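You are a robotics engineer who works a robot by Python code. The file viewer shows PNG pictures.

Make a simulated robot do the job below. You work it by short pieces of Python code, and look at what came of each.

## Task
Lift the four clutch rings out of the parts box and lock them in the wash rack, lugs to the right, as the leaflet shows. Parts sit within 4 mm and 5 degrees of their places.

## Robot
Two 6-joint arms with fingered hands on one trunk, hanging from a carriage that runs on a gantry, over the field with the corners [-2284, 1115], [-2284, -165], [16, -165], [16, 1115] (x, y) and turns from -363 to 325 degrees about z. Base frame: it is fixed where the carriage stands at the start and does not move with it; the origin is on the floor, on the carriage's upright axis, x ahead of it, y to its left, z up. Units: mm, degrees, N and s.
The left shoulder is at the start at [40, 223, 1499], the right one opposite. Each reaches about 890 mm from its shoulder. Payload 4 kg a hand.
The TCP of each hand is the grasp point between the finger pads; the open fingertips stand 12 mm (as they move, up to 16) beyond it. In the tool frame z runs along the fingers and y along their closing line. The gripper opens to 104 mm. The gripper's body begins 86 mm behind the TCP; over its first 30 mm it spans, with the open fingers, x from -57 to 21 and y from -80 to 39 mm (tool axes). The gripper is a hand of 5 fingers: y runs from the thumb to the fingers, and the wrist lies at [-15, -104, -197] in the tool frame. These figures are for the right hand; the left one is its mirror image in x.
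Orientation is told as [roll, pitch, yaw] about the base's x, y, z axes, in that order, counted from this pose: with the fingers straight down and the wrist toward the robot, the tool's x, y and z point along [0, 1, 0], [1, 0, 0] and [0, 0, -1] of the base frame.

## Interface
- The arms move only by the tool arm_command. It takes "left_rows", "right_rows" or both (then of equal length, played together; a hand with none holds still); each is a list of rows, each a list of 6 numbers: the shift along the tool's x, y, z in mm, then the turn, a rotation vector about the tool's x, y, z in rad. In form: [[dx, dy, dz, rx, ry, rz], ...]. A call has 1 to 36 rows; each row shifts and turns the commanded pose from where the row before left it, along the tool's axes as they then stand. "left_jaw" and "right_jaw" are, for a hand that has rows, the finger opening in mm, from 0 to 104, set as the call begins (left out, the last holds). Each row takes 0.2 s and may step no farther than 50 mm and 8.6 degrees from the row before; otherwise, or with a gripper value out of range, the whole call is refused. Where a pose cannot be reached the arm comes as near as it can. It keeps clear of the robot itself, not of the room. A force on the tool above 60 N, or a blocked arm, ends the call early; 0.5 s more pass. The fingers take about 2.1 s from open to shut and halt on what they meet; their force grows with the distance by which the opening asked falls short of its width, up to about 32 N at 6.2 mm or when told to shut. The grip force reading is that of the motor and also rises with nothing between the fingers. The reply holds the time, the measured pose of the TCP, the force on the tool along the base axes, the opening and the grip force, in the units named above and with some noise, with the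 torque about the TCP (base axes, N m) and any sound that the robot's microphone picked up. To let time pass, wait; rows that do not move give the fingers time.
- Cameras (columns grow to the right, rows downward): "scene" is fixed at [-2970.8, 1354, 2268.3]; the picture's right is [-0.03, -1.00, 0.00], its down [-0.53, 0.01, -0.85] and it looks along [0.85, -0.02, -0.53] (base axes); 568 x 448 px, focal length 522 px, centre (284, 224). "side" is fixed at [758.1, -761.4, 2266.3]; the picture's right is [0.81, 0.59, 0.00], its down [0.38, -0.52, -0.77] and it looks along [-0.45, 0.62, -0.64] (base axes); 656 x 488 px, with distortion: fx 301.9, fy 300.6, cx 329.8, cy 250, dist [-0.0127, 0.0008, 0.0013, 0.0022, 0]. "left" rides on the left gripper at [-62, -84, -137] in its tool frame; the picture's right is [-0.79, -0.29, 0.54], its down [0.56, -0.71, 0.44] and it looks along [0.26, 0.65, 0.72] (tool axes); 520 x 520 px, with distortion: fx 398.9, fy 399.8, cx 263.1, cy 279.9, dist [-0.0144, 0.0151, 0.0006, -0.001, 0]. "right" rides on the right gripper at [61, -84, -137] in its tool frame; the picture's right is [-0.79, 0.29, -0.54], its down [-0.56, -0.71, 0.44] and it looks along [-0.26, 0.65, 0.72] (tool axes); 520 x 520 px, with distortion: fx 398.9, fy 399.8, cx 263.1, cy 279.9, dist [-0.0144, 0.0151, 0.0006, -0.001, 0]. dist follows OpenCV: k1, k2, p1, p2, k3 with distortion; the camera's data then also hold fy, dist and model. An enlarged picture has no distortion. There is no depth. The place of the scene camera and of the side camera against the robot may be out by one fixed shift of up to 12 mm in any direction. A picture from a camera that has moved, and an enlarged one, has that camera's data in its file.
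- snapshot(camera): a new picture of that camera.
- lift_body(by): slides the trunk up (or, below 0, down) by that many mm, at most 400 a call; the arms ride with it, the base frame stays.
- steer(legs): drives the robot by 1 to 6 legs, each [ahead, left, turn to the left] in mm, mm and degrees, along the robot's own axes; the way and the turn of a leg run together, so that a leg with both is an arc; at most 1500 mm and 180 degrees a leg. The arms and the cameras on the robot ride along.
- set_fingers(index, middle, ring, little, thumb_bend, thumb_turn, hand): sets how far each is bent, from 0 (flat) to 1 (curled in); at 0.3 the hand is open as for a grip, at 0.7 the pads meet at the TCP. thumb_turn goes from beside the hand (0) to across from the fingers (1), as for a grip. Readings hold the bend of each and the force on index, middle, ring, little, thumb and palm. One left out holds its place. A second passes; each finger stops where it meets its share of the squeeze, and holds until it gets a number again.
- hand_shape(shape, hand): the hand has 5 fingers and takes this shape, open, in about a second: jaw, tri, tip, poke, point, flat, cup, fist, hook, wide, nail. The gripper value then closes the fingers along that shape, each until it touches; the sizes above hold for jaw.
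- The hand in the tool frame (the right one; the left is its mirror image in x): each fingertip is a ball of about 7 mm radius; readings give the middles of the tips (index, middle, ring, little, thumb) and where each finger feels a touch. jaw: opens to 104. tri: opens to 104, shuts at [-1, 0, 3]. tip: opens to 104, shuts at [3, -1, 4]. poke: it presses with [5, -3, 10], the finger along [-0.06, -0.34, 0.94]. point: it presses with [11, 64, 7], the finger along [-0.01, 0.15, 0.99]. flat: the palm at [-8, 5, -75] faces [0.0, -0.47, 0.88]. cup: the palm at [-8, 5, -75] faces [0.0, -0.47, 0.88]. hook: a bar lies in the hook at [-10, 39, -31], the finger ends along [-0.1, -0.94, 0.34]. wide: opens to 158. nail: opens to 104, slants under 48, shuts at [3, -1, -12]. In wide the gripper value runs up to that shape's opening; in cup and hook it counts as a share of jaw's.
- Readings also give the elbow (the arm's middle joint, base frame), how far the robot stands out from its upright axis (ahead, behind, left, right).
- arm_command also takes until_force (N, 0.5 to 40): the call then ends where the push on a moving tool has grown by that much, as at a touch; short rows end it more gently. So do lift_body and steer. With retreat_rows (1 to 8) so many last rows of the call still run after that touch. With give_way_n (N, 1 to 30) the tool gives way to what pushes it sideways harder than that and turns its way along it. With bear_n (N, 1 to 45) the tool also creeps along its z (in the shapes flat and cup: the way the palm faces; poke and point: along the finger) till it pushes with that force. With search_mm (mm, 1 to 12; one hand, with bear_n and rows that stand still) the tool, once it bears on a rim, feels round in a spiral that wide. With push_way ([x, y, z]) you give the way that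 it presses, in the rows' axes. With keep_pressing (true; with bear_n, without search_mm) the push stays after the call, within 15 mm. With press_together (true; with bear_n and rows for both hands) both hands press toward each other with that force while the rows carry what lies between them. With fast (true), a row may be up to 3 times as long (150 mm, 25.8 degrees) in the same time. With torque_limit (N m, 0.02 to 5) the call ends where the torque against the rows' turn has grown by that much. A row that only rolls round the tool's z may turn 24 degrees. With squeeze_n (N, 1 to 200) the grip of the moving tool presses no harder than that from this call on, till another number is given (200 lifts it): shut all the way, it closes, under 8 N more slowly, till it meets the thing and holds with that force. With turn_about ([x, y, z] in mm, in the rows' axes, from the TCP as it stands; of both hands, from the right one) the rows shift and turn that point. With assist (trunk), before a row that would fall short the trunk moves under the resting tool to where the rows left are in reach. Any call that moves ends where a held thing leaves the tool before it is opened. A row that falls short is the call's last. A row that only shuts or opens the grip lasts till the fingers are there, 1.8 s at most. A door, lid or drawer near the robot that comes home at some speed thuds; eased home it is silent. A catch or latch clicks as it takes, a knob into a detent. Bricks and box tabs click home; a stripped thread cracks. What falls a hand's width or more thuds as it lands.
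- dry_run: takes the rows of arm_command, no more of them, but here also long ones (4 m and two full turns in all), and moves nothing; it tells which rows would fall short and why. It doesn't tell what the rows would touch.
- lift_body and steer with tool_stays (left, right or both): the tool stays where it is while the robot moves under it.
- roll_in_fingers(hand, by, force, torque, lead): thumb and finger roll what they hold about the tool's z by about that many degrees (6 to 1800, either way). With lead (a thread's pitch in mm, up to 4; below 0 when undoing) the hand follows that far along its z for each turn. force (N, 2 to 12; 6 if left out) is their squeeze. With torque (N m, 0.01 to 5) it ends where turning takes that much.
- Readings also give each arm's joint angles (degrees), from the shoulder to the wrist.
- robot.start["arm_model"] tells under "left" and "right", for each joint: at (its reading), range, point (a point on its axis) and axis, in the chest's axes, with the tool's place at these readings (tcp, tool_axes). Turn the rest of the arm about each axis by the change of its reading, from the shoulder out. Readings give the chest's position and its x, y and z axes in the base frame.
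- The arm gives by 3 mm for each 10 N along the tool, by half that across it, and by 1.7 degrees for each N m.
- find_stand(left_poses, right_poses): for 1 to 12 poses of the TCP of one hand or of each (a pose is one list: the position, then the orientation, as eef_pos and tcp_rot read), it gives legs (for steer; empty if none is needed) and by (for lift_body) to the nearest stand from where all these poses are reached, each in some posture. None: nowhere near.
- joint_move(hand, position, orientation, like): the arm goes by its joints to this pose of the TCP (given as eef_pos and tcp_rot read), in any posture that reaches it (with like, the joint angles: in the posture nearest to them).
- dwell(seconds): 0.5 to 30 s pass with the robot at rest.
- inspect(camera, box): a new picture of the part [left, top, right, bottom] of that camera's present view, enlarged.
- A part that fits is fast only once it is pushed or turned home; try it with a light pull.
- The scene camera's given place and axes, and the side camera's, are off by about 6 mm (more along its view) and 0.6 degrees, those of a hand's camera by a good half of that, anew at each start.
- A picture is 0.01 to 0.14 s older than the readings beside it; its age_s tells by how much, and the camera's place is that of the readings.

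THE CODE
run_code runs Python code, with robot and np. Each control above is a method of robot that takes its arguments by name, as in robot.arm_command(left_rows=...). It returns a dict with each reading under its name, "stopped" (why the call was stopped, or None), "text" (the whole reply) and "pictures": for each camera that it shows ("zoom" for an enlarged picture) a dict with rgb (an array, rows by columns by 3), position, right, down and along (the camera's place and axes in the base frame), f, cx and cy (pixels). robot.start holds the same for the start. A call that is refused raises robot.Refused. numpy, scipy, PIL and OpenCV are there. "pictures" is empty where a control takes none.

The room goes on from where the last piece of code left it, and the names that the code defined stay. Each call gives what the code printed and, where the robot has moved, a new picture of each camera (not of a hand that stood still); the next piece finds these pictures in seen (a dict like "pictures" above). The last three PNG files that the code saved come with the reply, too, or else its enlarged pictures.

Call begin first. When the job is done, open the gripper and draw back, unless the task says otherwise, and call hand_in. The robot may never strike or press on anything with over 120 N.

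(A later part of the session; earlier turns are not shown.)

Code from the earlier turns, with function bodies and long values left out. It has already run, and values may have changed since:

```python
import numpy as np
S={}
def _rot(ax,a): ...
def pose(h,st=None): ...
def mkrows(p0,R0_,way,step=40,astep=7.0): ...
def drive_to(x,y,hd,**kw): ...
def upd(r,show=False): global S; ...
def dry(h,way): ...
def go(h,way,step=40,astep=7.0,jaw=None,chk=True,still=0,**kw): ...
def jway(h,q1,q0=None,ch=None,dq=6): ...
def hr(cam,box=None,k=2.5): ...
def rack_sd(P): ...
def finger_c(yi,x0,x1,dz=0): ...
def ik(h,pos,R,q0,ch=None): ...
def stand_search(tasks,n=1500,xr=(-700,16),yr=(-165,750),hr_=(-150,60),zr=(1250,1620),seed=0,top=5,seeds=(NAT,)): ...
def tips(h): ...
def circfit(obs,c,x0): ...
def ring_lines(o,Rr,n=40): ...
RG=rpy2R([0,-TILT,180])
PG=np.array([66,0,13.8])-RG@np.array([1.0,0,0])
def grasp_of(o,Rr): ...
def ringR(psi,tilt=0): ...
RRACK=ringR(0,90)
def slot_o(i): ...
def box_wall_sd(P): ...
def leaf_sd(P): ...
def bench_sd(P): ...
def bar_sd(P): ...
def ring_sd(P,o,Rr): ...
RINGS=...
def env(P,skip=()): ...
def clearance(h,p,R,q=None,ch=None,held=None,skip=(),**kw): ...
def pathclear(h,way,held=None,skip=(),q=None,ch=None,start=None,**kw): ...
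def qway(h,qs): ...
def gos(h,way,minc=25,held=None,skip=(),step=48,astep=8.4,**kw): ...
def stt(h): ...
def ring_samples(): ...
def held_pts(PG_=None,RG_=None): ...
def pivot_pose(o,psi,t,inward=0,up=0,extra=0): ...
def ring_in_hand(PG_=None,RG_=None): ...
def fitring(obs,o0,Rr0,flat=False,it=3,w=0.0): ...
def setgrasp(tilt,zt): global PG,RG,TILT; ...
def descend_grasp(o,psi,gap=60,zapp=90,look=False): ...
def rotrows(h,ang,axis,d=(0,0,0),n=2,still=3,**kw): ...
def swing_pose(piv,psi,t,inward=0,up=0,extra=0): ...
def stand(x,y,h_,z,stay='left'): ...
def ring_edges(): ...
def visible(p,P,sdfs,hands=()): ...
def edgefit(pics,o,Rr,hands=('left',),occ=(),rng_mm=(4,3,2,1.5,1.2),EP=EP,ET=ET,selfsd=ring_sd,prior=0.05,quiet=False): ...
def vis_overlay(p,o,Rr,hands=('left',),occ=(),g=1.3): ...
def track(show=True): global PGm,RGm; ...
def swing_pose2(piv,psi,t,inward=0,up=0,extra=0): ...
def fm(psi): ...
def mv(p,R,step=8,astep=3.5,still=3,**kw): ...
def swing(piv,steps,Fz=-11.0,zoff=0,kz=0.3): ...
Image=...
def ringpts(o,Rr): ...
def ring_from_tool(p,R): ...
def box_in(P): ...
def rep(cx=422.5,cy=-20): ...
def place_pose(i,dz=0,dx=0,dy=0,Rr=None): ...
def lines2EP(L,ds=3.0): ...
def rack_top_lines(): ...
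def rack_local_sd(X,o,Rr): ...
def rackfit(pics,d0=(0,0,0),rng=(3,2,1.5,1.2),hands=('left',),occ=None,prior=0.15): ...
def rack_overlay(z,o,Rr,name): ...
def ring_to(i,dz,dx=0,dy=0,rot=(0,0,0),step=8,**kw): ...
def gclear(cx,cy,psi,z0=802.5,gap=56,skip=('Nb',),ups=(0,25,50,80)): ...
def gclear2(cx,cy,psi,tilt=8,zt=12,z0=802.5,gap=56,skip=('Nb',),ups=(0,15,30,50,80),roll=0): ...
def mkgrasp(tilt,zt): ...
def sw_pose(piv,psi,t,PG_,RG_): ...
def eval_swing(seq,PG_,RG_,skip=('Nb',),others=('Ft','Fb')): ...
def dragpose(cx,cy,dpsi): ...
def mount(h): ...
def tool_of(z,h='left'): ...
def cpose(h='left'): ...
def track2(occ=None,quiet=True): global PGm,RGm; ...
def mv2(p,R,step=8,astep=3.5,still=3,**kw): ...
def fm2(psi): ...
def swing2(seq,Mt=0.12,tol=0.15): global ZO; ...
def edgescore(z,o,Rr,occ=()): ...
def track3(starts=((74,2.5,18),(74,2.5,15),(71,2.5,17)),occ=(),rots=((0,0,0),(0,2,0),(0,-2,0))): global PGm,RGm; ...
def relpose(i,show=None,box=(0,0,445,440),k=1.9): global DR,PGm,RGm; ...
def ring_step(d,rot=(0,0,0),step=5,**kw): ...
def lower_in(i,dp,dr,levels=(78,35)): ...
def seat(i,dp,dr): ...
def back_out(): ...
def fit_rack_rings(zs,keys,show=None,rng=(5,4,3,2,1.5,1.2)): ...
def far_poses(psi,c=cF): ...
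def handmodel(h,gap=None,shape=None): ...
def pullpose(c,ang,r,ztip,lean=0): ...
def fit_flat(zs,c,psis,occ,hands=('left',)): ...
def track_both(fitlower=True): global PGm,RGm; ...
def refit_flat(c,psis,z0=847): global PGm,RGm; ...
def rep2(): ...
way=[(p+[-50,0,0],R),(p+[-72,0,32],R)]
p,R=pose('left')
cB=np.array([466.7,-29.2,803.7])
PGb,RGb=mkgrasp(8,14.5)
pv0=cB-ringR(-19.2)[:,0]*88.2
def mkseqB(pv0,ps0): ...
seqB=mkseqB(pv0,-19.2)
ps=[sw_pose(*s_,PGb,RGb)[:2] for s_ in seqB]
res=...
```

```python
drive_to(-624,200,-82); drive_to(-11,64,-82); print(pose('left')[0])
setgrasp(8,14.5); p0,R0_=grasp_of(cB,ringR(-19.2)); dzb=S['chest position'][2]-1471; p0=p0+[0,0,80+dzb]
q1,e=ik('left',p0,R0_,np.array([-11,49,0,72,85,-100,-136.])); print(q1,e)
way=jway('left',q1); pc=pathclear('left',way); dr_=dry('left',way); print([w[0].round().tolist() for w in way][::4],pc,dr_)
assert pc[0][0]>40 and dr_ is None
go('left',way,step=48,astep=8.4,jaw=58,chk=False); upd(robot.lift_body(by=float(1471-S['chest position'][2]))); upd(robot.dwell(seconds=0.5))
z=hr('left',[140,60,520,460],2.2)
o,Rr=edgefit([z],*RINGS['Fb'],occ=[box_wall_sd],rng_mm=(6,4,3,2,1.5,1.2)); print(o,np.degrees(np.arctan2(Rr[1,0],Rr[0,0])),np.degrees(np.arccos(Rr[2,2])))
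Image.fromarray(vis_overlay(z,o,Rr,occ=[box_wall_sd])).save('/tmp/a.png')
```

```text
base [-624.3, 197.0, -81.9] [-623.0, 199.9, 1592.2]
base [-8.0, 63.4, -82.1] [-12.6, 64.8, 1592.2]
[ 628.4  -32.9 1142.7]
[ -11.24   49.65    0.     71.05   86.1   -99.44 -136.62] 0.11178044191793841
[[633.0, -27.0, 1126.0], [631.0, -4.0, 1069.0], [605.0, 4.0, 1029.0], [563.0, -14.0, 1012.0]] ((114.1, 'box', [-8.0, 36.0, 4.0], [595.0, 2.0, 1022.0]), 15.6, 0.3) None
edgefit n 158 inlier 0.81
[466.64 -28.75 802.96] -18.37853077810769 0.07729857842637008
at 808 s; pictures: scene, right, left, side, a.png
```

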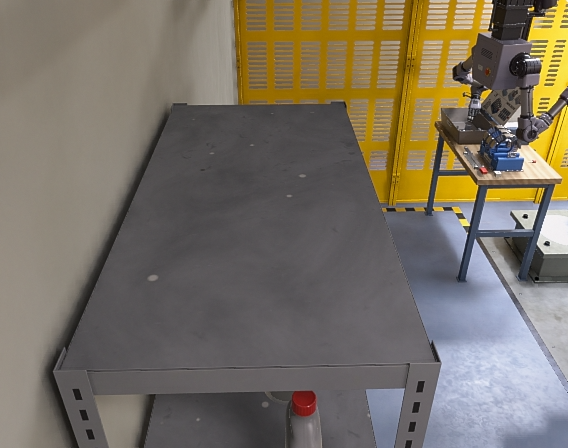

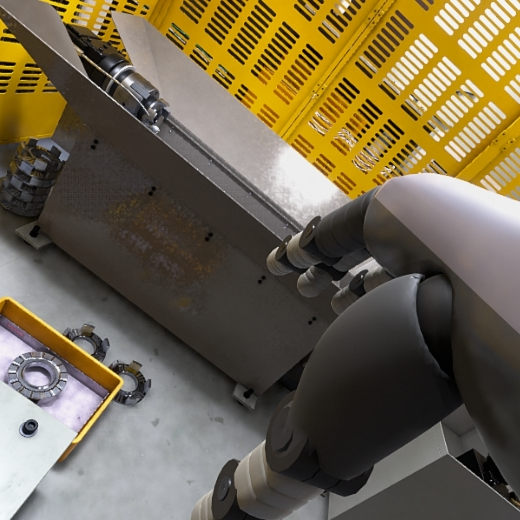

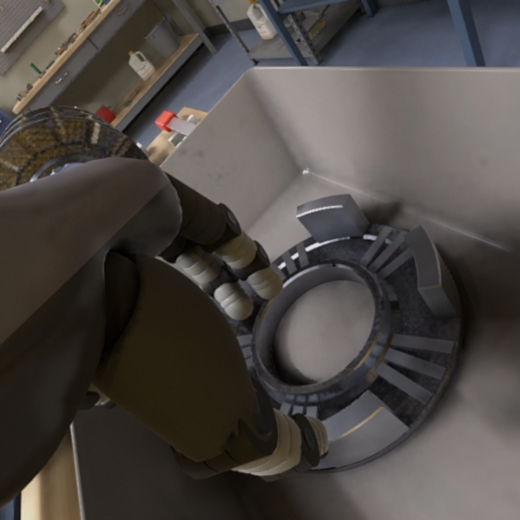

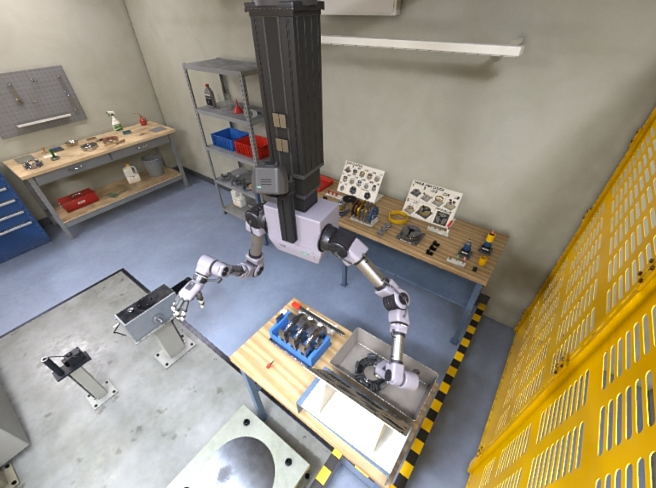

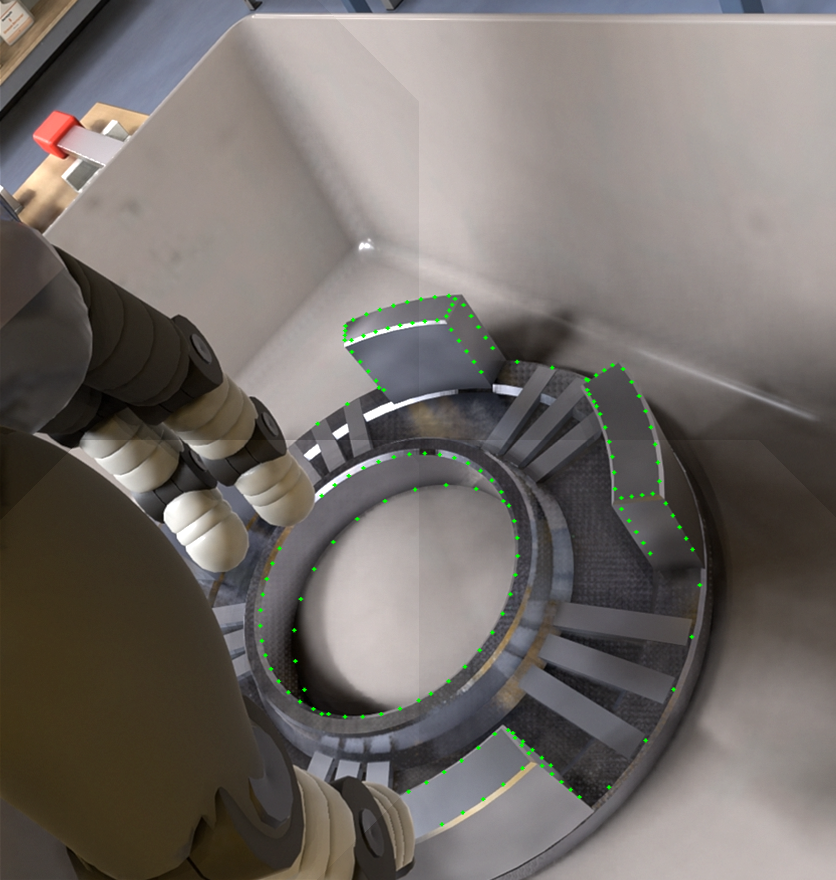

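```python
cB=np.array([466.7,-28.9,803.6]); psi4=-18.5; setgrasp(8,18)
p,R=descend_grasp(cB,psi4,gap=54,zapp=80)
go('left',(p+[0,0,-4.5],R),step=1,until_force=3,chk=False,still=2); print(tips('left')[[0,1,4]].round(1),S['left_finger forces'],S['left_contact_force'])
upd(robot.arm_command(left_rows=[[0.]*6]*7,left_jaw=0)); print(S['left_finger forces'],S['left_finger_gap'],S['left_mean force'],S['left_moment'])
setgrasp(8,15); PGm,RGm=PG.copy(),RG.copy(); RGm0=RG.copy(); im=track2(); RGm0=RGm.copy(); Image.fromarray(im).save('/tmp/a.png')
```

```text
err [-1.91  0.29 -0.6 ]
STOPPED stopped in row 4 (left hand): the force on the tool changed by as much as was asked; the commanded pose now lies on the row's line, as far along as the tool got
  >> stopped in row 4 (left hand): the force on the tool changed by as much as was asked; the commanded pose now lies on the row's line, as far along as the tool got
[[499.2 -29.9 821.4]
 [493.7 -47.2 821.3]
 [560.6 -59.3 813.5]] [0.0, 0.0, 0.0, 0.0, 4.1, 0.0] [-1.9, -0.9, 4.1]
[16.6, 14.2, 0.1, 0.0, 32.3, 0.0] 34.5 [1.08, -0.46, 2.84] [-0.06, -0.19, 0.07]
   hand [66.   0.9 17.7] rot [ 0.2 -0.5  0.3] tipz [16.9 18.1 11.2] tilt 0.2 edge [383.   -0.7 803.5] wall 28.6
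at 818 s; pictures: scene, left, side, a.png
```

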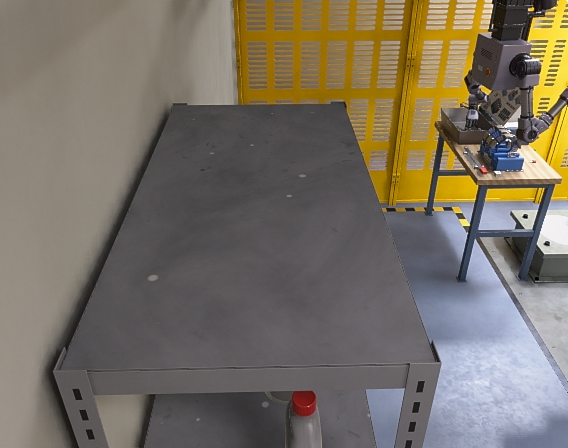

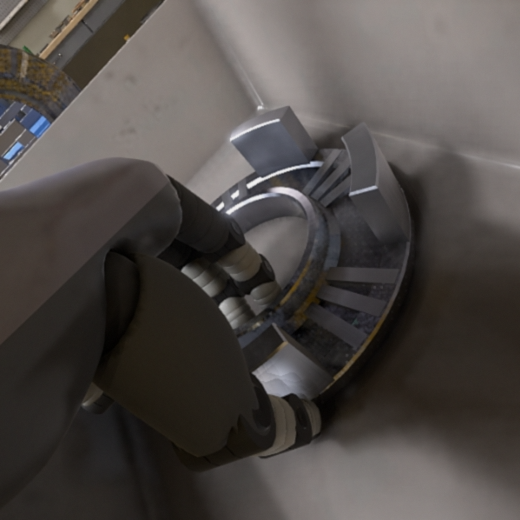

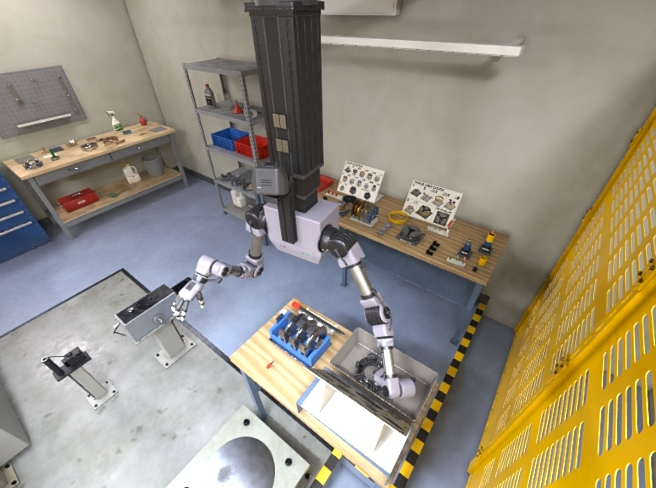

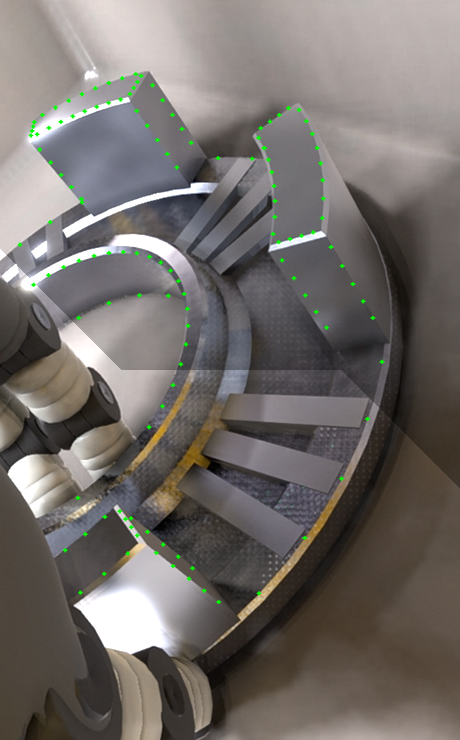

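```python
t,Rt=cpose(); Rr=Rt@RGm.T; o=t-Rr@PGm; print(o,np.degrees(np.arctan2(Rr[1,0],Rr[0,0])))
upd(robot.arm_command(left_rows=[[0.]*6]*5,left_jaw=52))
setgrasp(3.5,18.5); p,R=grasp_of(np.r_[o[:2],803.6],ringR(psi4)); mv2(p,R,step=2,astep=1.5)
go('left',(p+[0,0,-7],R),step=1,until_force=3,chk=False,still=2); print(tips('left')[[0,1,4]].round(1),S['left_finger forces'],S['left_contact_force'])
upd(robot.arm_command(left_rows=[[0.]*6]*7,left_jaw=0)); print(S['left_finger forces'],S['left_finger_gap'],S['left_mean force'],S['left_moment'])
setgrasp(3.5,15); PGm,RGm=PG.copy(),RG.copy(); RGm0=RG.copy(); im=track2(); RGm0=RGm.copy(); Image.fromarray(im).save('/tmp/a.png')
```

```text
[466.66 -28.72 803.41] -18.49632763322546
STOPPED stopped in row 6 (left hand): the force on the tool changed by as much as was asked; the commanded pose now lies on the row's line, as far along as the tool got
  >> stopped in row 6 (left hand): the force on the tool changed by as much as was asked; the commanded pose now lies on the row's line, as far along as the tool got
[[503.4 -28.9 816.3]
 [496.4 -46.8 816.9]
 [563.8 -59.  813.3]] [0.1, 0.0, 0.0, 0.1, 0.7, 0.0] [-0.3, -0.4, 1.8]
[17.2, 14.9, 0.0, 0.0, 32.8, 0.0] 33.3 [0.6, 0.13, 0.38] [-0.01, -0.08, 0.15]
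   hand [66.1  1.4 15.2] rot [ 0.3 -0.   0.3] tipz [13.2 13.  10.4] tilt 0.1 edge [384.9  -1.5 802.5] wall 27.9
at 825 s; pictures: scene, left, side, a.png
```

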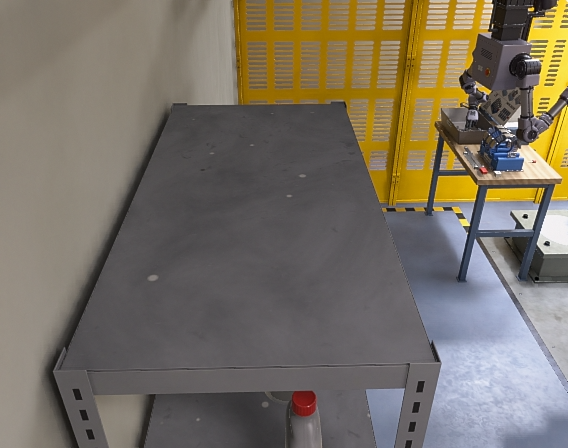

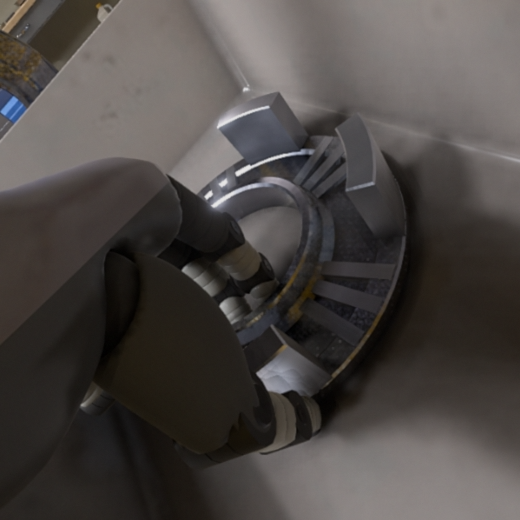

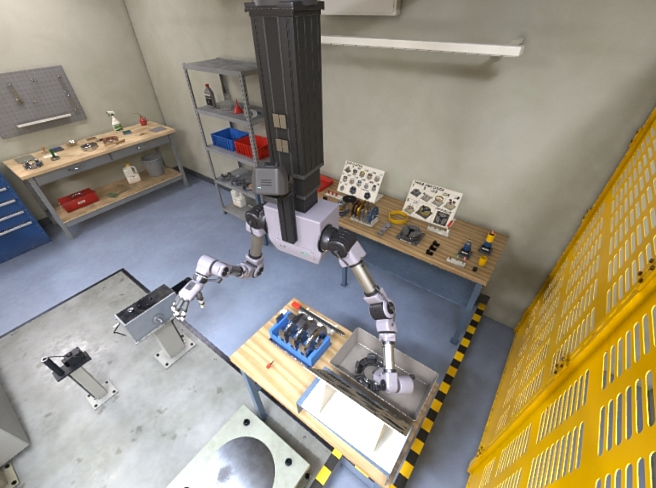

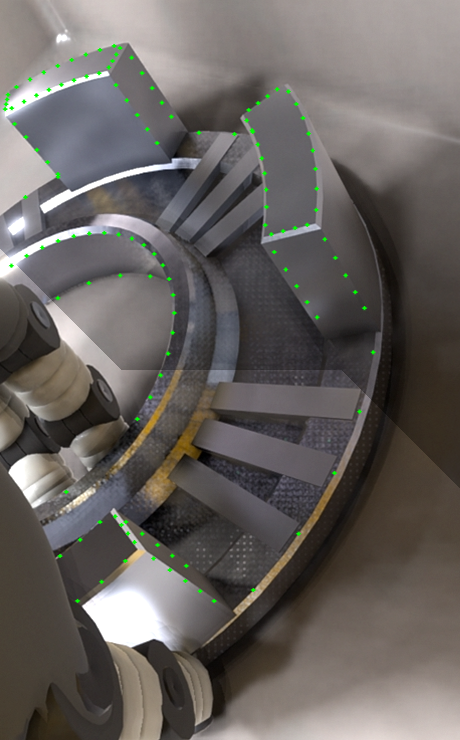

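```python
seqB=mkseqB(np.array([384.3,-1.2,802.5]),psi4); ZO=-2.0
ims=swing2(seqB[1:5],Mt=0.0,tol=0.15); Image.fromarray(ims[-1]).save('/tmp/a.png'); print(ZO)
```

```text
t 4   Fz -10.5 Fe 1.2 Ft 1.2 M -0.05 ff [16.4 14.  30.4]
   hand [65.3  1.6 17.2] rot [-0.1 -2.5  0.5] tipz [13.5 13.8 13.2] tilt 1.3 edge [382.    0.6 803. ] wall 28.7
t 10   Fz -13.2 Fe -0.1 Ft 1.0 M 0.32 ff [18.6 14.9 29.4]
  dz -0.7   Fz -13.5 Fe -1.6 Ft 0.9 M 0.27 ff [18.7 15.2 29.3]
   hand [66.7  1.7 18.1] rot [-1.7 -0.9  0.9] tipz [15.2 14.2 13.9] tilt 9.8 edge [381.  -13.2 802.6] wall 28.0
t 18   Fz -13.8 Fe -1.5 Ft 0.7 M 0.34 ff [19.3 16.3 29.1]
  dz -0.7   Fz -13.5 Fe -0.9 Ft 0.2 M 0.29 ff [18.9 16.2 29.7]
   hand [66.4  1.5 17.5] rot [-2.1 -0.7  0.5] tipz [14.7 13.8 13.2] tilt 16.8 edge [385.5 -10.  802.9] wall 27.2
t 26   Fz -12.6 Fe -0.7 Ft 0.0 M 0.13 ff [18.4 16.6 29.1]
   hand [66.1  1.3 17.3] rot [-2.5 -1.2  0.5] tipz [14.1 13.4 13.2] tilt 24.7 edge [391.7 -10.2 804.2] wall 26.4
-2.692861102166282
at 833 s; pictures: scene, left, side, a.png
```

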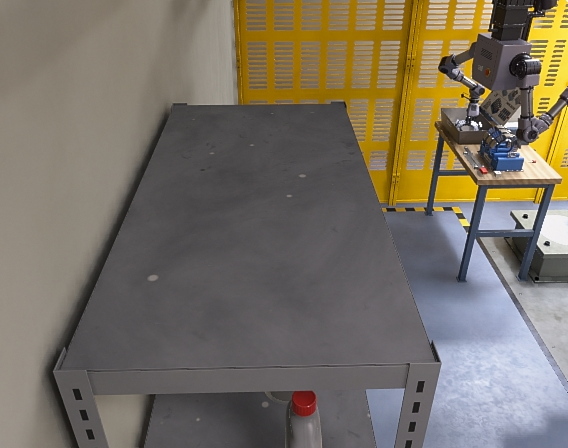

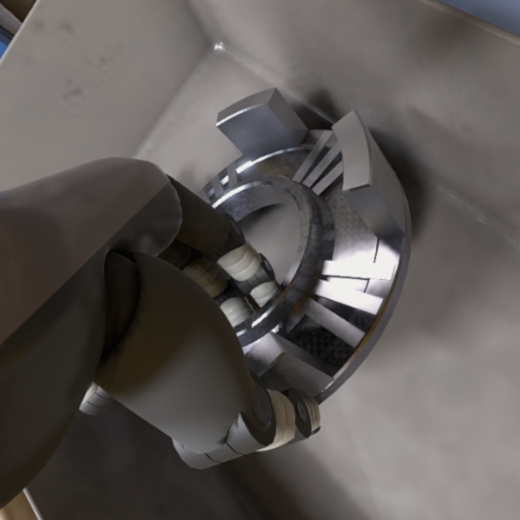

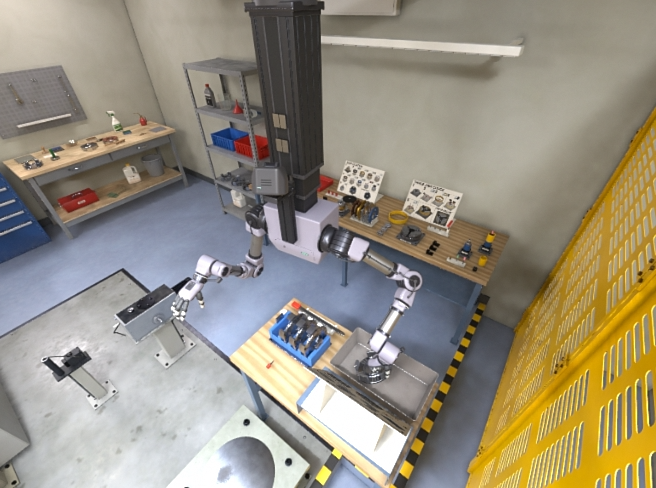

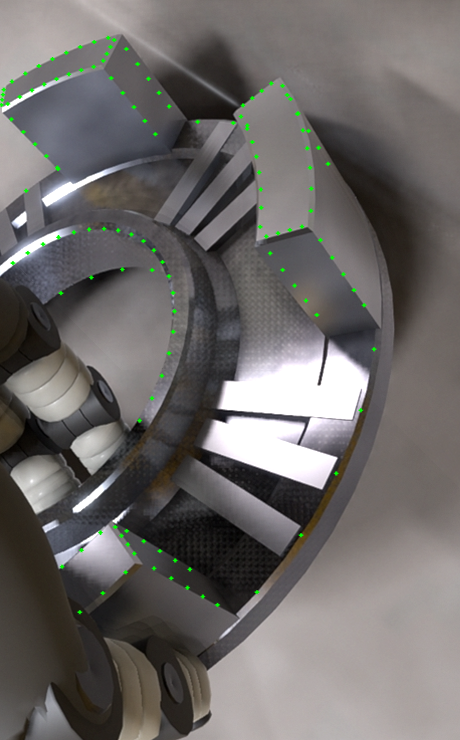

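```python
for s_,zo in zip(seqB[5:10],(-1.5,-0.5,0.7,1.7,2.5)):
    ZO=zo; ims=swing2([s_],Mt=0.1,tol=0.2)
Image.fromarray(ims[-1]).save('/tmp/a.png'); print(ZO,S['left_joint angles'])
```

```text
t 34   Fz -12.0 Fe -2.1 Ft -0.5 M -0.04 ff [18.5 18.1 27.5]
   hand [66.1  1.9 17.1] rot [-3.6 -1.8  1.5] tipz [13.6 13.1 13.7] tilt 32.2 edge [397.7 -13.6 803.7] wall 24.1
t 43   Fz -12.9 Fe -1.2 Ft -0.5 M 0.07 ff [19.4 19.  27.5]
   hand [68.2  2.1 19.2] rot [-3.9 -2.2  0.8] tipz [15.5 16.7 15.4] tilt 41.4 edge [407.7 -13.2 802.4] wall 21.0
t 53   Fz -15.2 Fe -1.2 Ft -0.7 M 0.18 ff [21.5 20.4 27.9]
   hand [68.3  1.7 17.9] rot [-4.2 -0.7  1. ] tipz [15.4 15.9 12.8] tilt 52.8 edge [422.2 -15.7 803.8] wall 22.7
t 63   Fz -15.3 Fe -0.7 Ft -0.4 M 0.09 ff [20.8 20.9 27. ]
   hand [68.9  2.1 18.1] rot [-3.4 -0.8  2. ] tipz [14.3 15.9 13.6] tilt 62.2 edge [432.3 -15.7 804.4] wall 21.3
t 73   Fz -15.4 Fe -0.7 Ft -0.3 M 0.05 ff [21.5 22.  26.2]
   hand [68.8  2.1 17.9] rot [-3.3 -1.1  2.1] tipz [14.  15.5 13.5] tilt 71.9 edge [441.  -17.  804.6] wall 22.4
2.5 [-42.5, 12.4, 0.0, 117.9, -24.2, -75.7, -84.1]
at 839 s; pictures: scene, left, side, a.png
```

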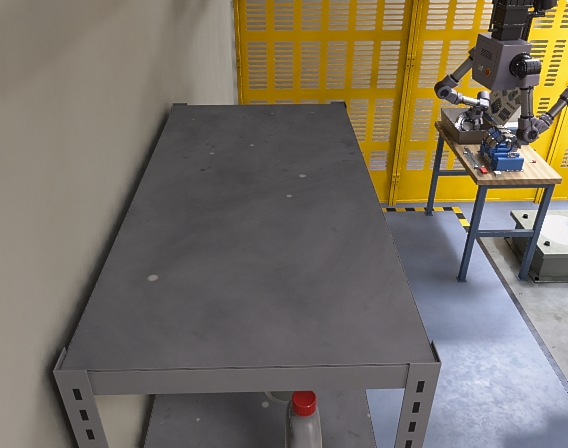

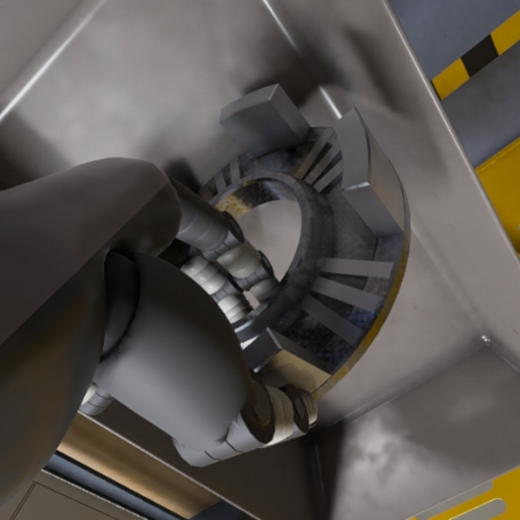

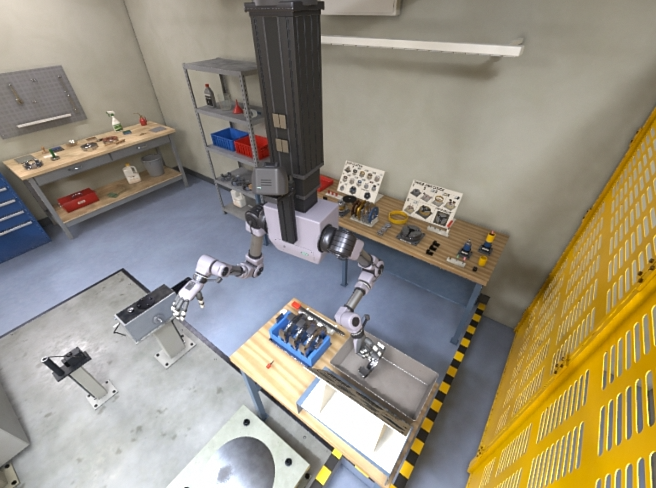

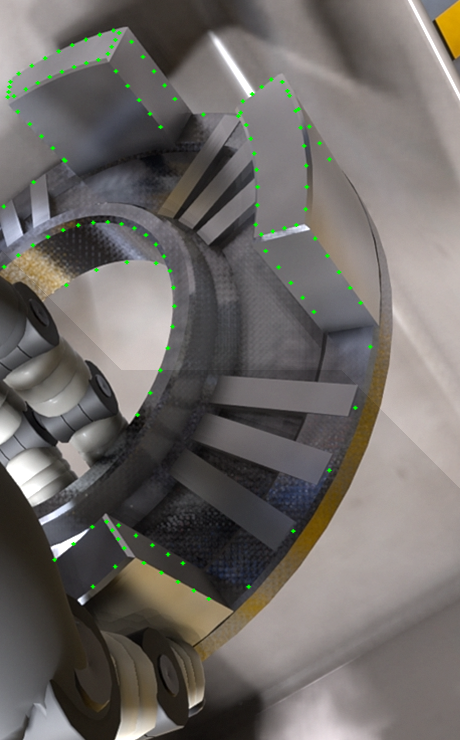

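```python
RINGS.pop('Fb'); way=[]
for pv,psi,t_ in [([458,-20,808],0,79),([478,-22,822],0,86),([495,-25,855],0,90),([505,-30,915],0,90)]:
    Rr=ringR(psi,t_); way.append((np.array(pv)+Rr@(PGm+[88.2,0,0]),Rr@RGm0))
q=np.array(S['left_joint angles'])
for p,R in way: q,e=ik('left',p,R,q); print(q.round(0),round(e,1))
pc=pathclear('left',way); d_=dry('left',way); print(pc,d_); assert pc[0][0]>10 and pc[1]>4 and d_ is None
upd(robot.arm_command(left_rows=mkrows(*cpose(),way,8,2)+[[0.]*6]*3)); print(S['stopped']); fm2(0)
upd(robot.lift_body(by=float(1592-S['chest position'][2]))); upd(robot.dwell(seconds=0.5)); fm2(0)
Image.fromarray(track3()).save('/tmp/a.png'); print(S['left_joint angles'],pose('left')[0])
```

```text
[-41.   8.   0. 115. -34. -74. -82.] 0.0
[-41.   5.   0. 112. -44. -73. -80.] 0.0
[-41.   5.   0. 116. -47. -76. -81.] 0.0
[-42.   9.   0. 127. -43. -85. -87.] 0.1
((80.6, 'box', [-8.0, 20.0, -92.0], [470.0, -18.0, 966.0]), 16.8, 0.0) None
None
   Fz -19.6 Fe -0.2 Ft 0.1 M -0.11 ff [24.6 21.7 24.8]
   Fz -20.1 Fe -0.3 Ft 0.6 M -0.13 ff [24.2 21.7 24.6]
[np.float64(0.116), np.float64(0.116), np.float64(0.115), np.float64(0.115), np.float64(0.115), np.float64(0.115), np.float64(0.082), np.float64(0.082), np.float64(0.081)]
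   hand [74.1  3.7 18.5] rot [-5.   0.4  4.3] tips [[40.7, 8.4, 14.6], [42.8, -9.0, 17.1], [94.9, 3.1, 15.2]] tilt 90.5
[-42.3, 9.9, 0.0, 127.8, -42.2, -85.0, -87.1] [ 486.8  -26.6 1193.4]
at 847 s; pictures: scene, right, left, side, a.png
```

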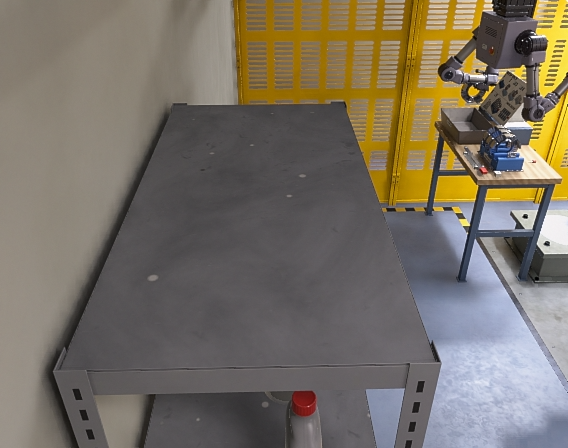

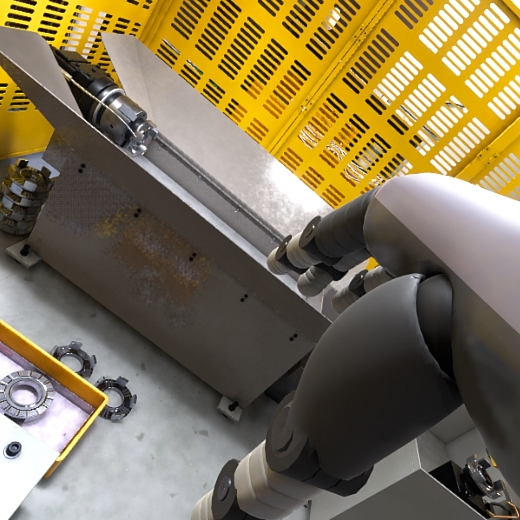

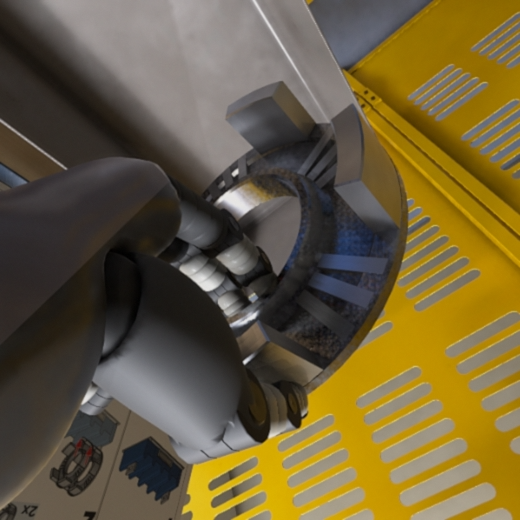

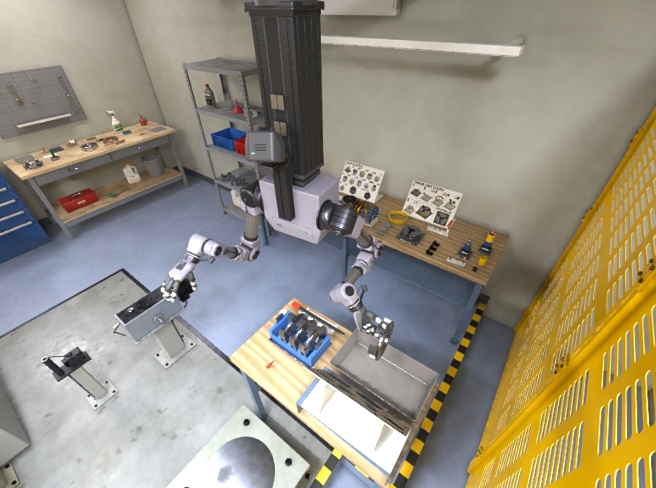

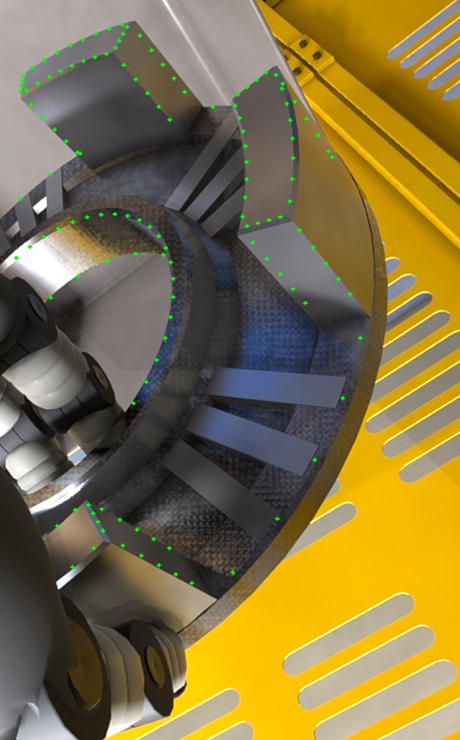

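```python
stand(-690,204,-101,1592,stay=None); print(S['stopped'],pose('left')[0])
upd(robot.dwell(seconds=0.5)); fm(0); im=track2(occ=[])
DR=np.array([2.7,1.2,0.6]); p,R=place_pose(3,128); p=p+DR
pc=pathclear('left',[(p,R)],held=held_pts(PGm,RGm)); print(pc,dry('left',[(p,R)])); assert pc[0][0]>12 and pc[1]>3
upd(robot.arm_command(left_rows=mkrows(*cpose(),[(p,R)],14,2)+[[0.]*6]*3)); fm(0)
dp,dr=relpose(3,'/tmp/a.png')
print(S['left_fingertips'])
```

```text
base [-690.5, 202.5, -100.8] [-690.5, 206.2, 1591.2]
None [-246.1  -40.3 1195. ]
   Fz -19.5 Fe -0.4 Ft 0.3 M -0.06 ff [24.4 21.2 24.5]
   hand [74.2  3.7 18.4] rot [-5.2  0.3  4.3] tipz [14.5 17.  15.3] tilt 90.5 edge [-227.9  -44.5 1031.4] wall 117.4
((31.4, 'R2', [-60.0, 139.0, 22.0], [-47.0, -101.0, 1108.0]), 18.0, 0.0) None
   Fz -20.2 Fe 0.2 Ft -0.1 M -0.11 ff [24.6 21.8 24.6]
edgefit n 123 inlier 0.88
edgefit n 270 inlier 0.94
DR [ 4.1  1.7 -3.7] rackrot [ 0.6 -0.9  0.2] | ring mid off [  1.    2.6 130.3] rot [ 0.4  0.8 -0.2] | PGm [73.8  4.2 17.9]
[[-7.6, 32.6, 5.6], [10.0, 32.0, 4.5], [26.9, -4.6, -65.3], [42.2, -6.8, -70.4], [2.3, -20.4, 2.0]]
at 857 s; pictures: scene, right, left, side, a.png
```

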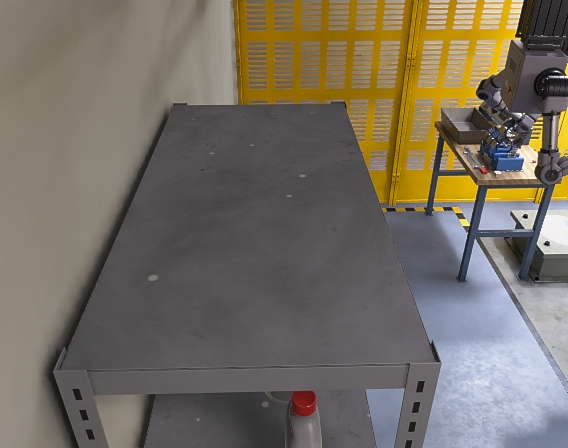

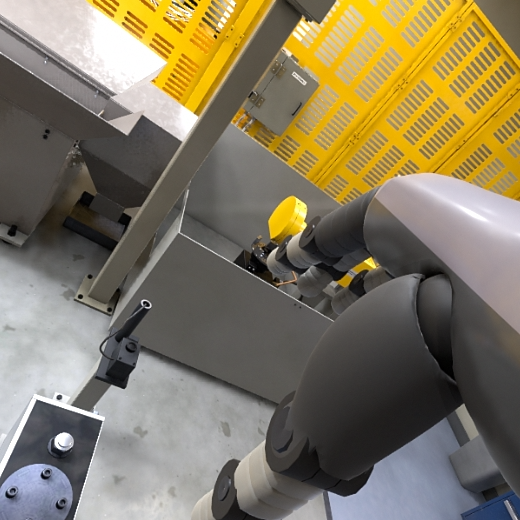

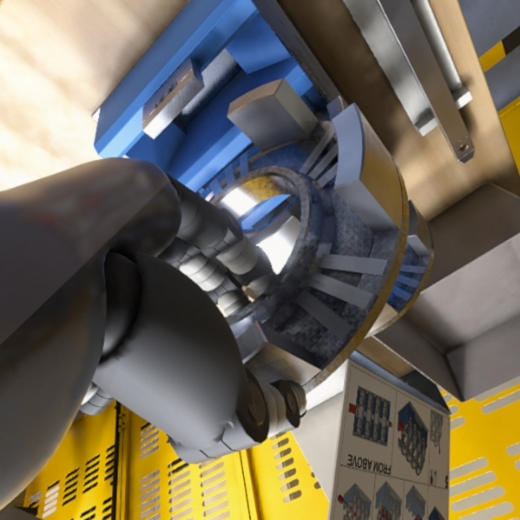

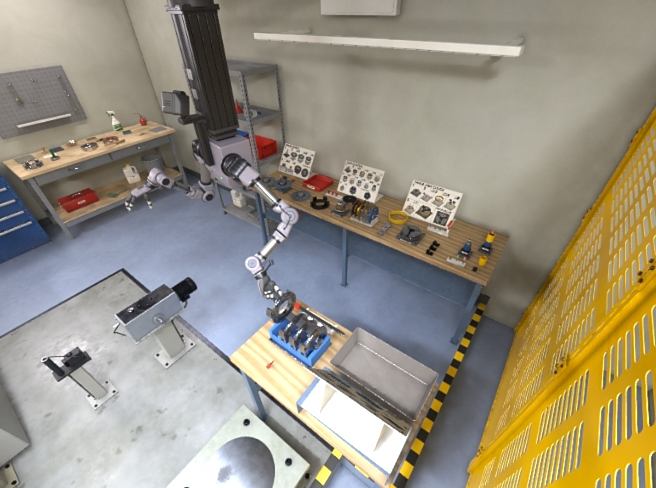

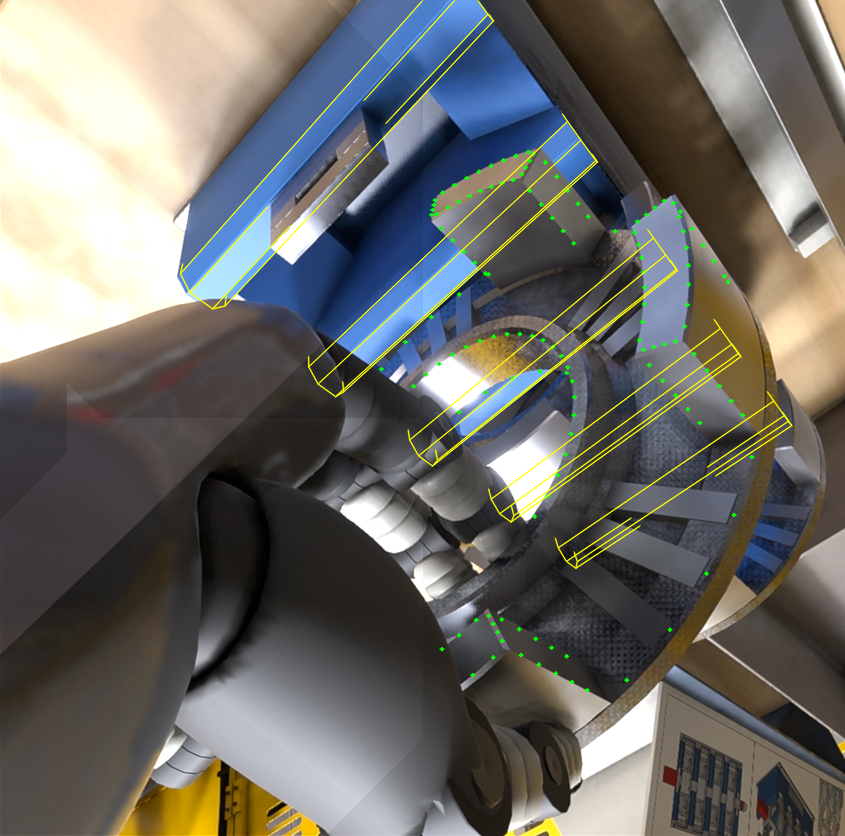

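```python
_rf0=rackfit if '_rf0' not in globals() else _rf0
def rackfit(pics,d0=(0,0,0),rng=(3,2,1.5,1.2),hands=('left',),occ=None,prior=None):
    return _rf0(pics,np.array([2.7,1.2,0.6]),rng=(3,2,1.5,1.2),hands=hands,occ=occ,prior=np.array([.4,.4,1.0,12,12,12]))
DR=np.array([2.7,1.2,0.6]); dp,dr=relpose(3,'/tmp/a.png')
dp,dr=lower_in(3,dp,dr,levels=(82,35))
```

```text
edgefit n 123 inlier 0.88
edgefit n 265 inlier 0.93
DR [ 3.5  1.8 -1.8] rackrot [ 0. -0.  0.] | ring mid off [ -0.7   0.9 128.5] rot [ 1.  -0.1 -0.1] | PGm [73.8  4.2 17.9]
stopped False F [  0.4  -0.2 -19.5] M [0.08, 0.09, 0.0] ff [24.5 22.  24.6] moved [  0.7  -0.2 -44.6]
edgefit n 121 inlier 0.86
edgefit n 194 inlier 0.86
DR [2.8 0.4 0.1] rackrot [ 0.  -0.   0.1] | ring mid off [ 1.   0.7 81.7] rot [-0.  -0.2 -0.2] | PGm [74.1  4.2 18.1]
stopped False F [  0.2   0.1 -19.8] M [0.1, 0.15, -0.04] ff [24.3 21.9 24.6] moved [  1.5   2.1 -46.3]
edgefit n 113 inlier 0.81
edgefit n 128 inlier 0.88
DR [ 4.1  1.8 -0.8] rackrot [-0. -0.  0.] | ring mid off [ 0.3  1.3 36.8] rot [-0.1  0.2 -0.4] | PGm [73.6  4.2 17.6]
at 863 s; pictures: scene, left, side, a.png
```

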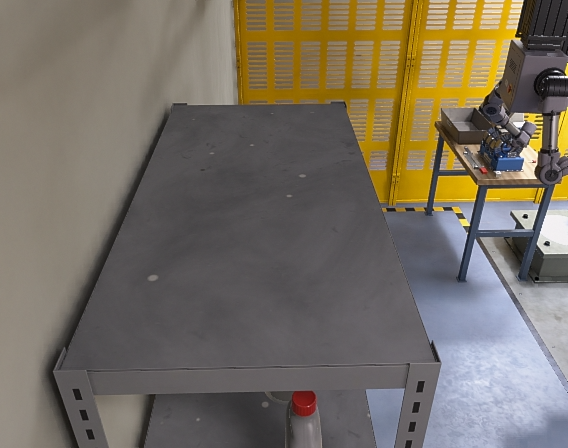

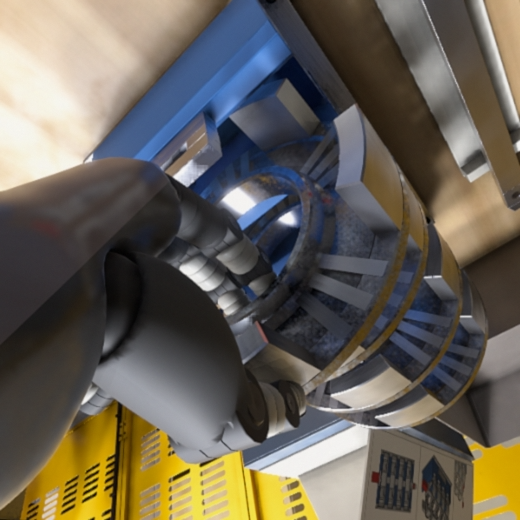

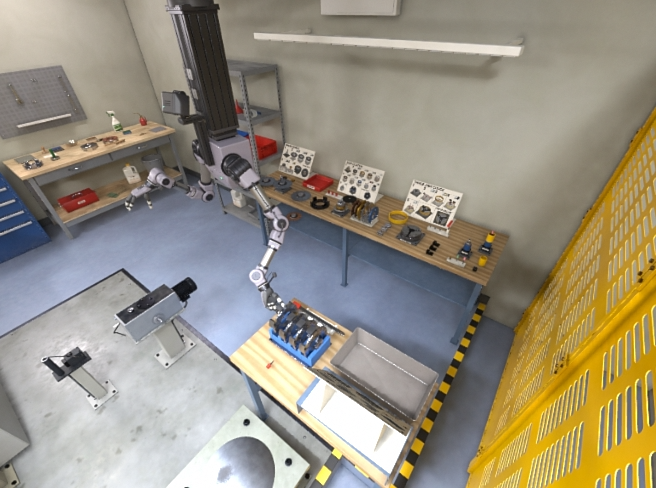

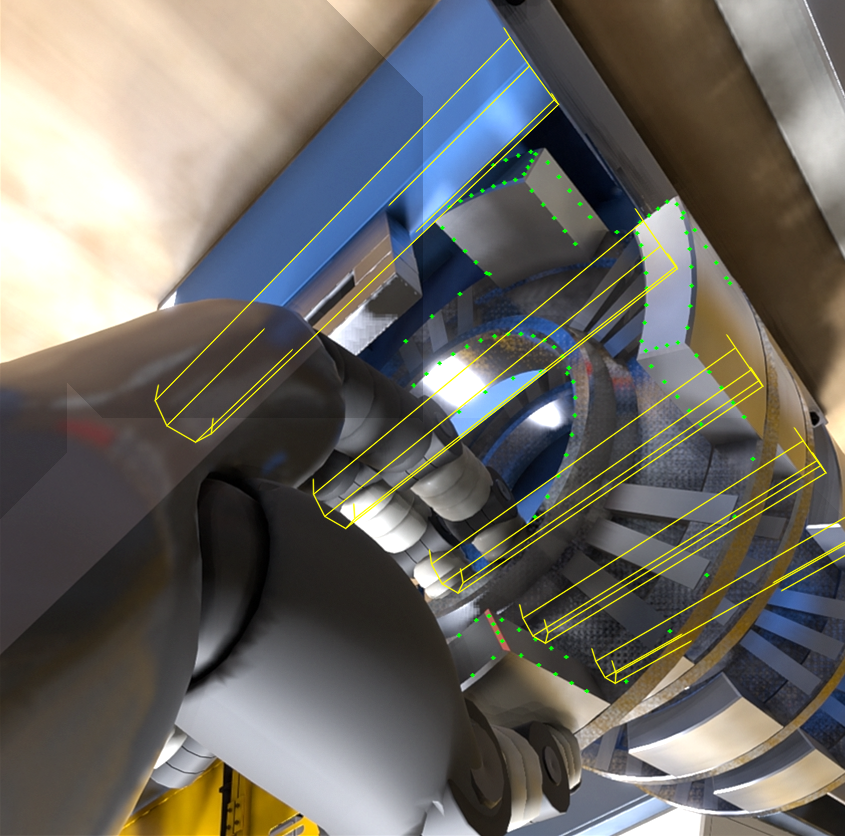

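```python
def hclear(gap=None,d=(0,0,0)):
    t,Rt=cpose(); T=np.array(S['left_fingertips']); yi=T[:2,1].mean() if gap is None else gap/2+7
    c=np.vstack([finger_c(yi,8,12),finger_c(yi,-10,-10)])*[-1,1,1,1]; c[len(c)//2+5:len(c)//2+12,1]+=np.array([2,3,4,5,6,7,6])
    P=c[:,:3]@Rt.T+t+np.array(d); return (rack_sd(P-[2.7,1.2,0.6])-c[:,3]).min().round(1)
print('ear gap if seated now',hclear(d=(0,0,-35)))
ring_step(np.array([0,0.8,8])-dp,-dr*0.5,until_force=5); print('ear gap',hclear())
if not S['stopped']:
    for k in range(3):
        t,Rt=cpose(); f=(np.array(S['left_fingertips'])[:2].mean(0))@Rt.T+t; Q=_rot([0,1,0],1.5)
        mv2(f+Q@(t-f),Q@Rt,step=2,astep=0.8); print(S['left_mean force'],S['left_moment'],np.array(S['left_finger forces'])[[0,1,4]],'ear gap',hclear())
dp,dr=relpose(3,'/tmp/a.png'); t,Rt=cpose(); Rr=Rt@RGm.T; o=t-Rr@PGm; print(((np.array(S['left_fingertips'])@Rt.T+t-o)@Rr)[[0,1,4]].round(1))
```

```text
ear gap if seated now 3.5
stopped False F [  0.3  -0.4 -19.5] M [0.16, 0.09, -0.01] ff [24.5 21.9 24.7] moved [ -2.   -1.5 -28.6]
ear gap 9.8
[0.27, 0.13, -19.35] [0.11, 0.01, -0.02] [24.7 22.  25. ] ear gap 9.2
[1.27, 0.49, -19.42] [0.11, -0.14, 0.01] [24.8 22.4 25.9] ear gap 11.9
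[1.81, -0.2, -19.75] [0.13, -0.26, 0.01] [25.2 22.9 26.3] ear gap 14.2
edgefit n 97 inlier 0.74
edgefit n 131 inlier 0.83
DR [3.5 1.2 0.9] rackrot [-0. -0.  0.] | ring mid off [0.1 1.8 7.6] rot [0.7 2.1 0. ] | PGm [74.9  4.7 18.3]
[[39.8  9.6 16.1]
 [43.  -8.8 16.6]
 [94.   3.2 15.7]]
at 869 s; pictures: scene, left, side, a.png
```

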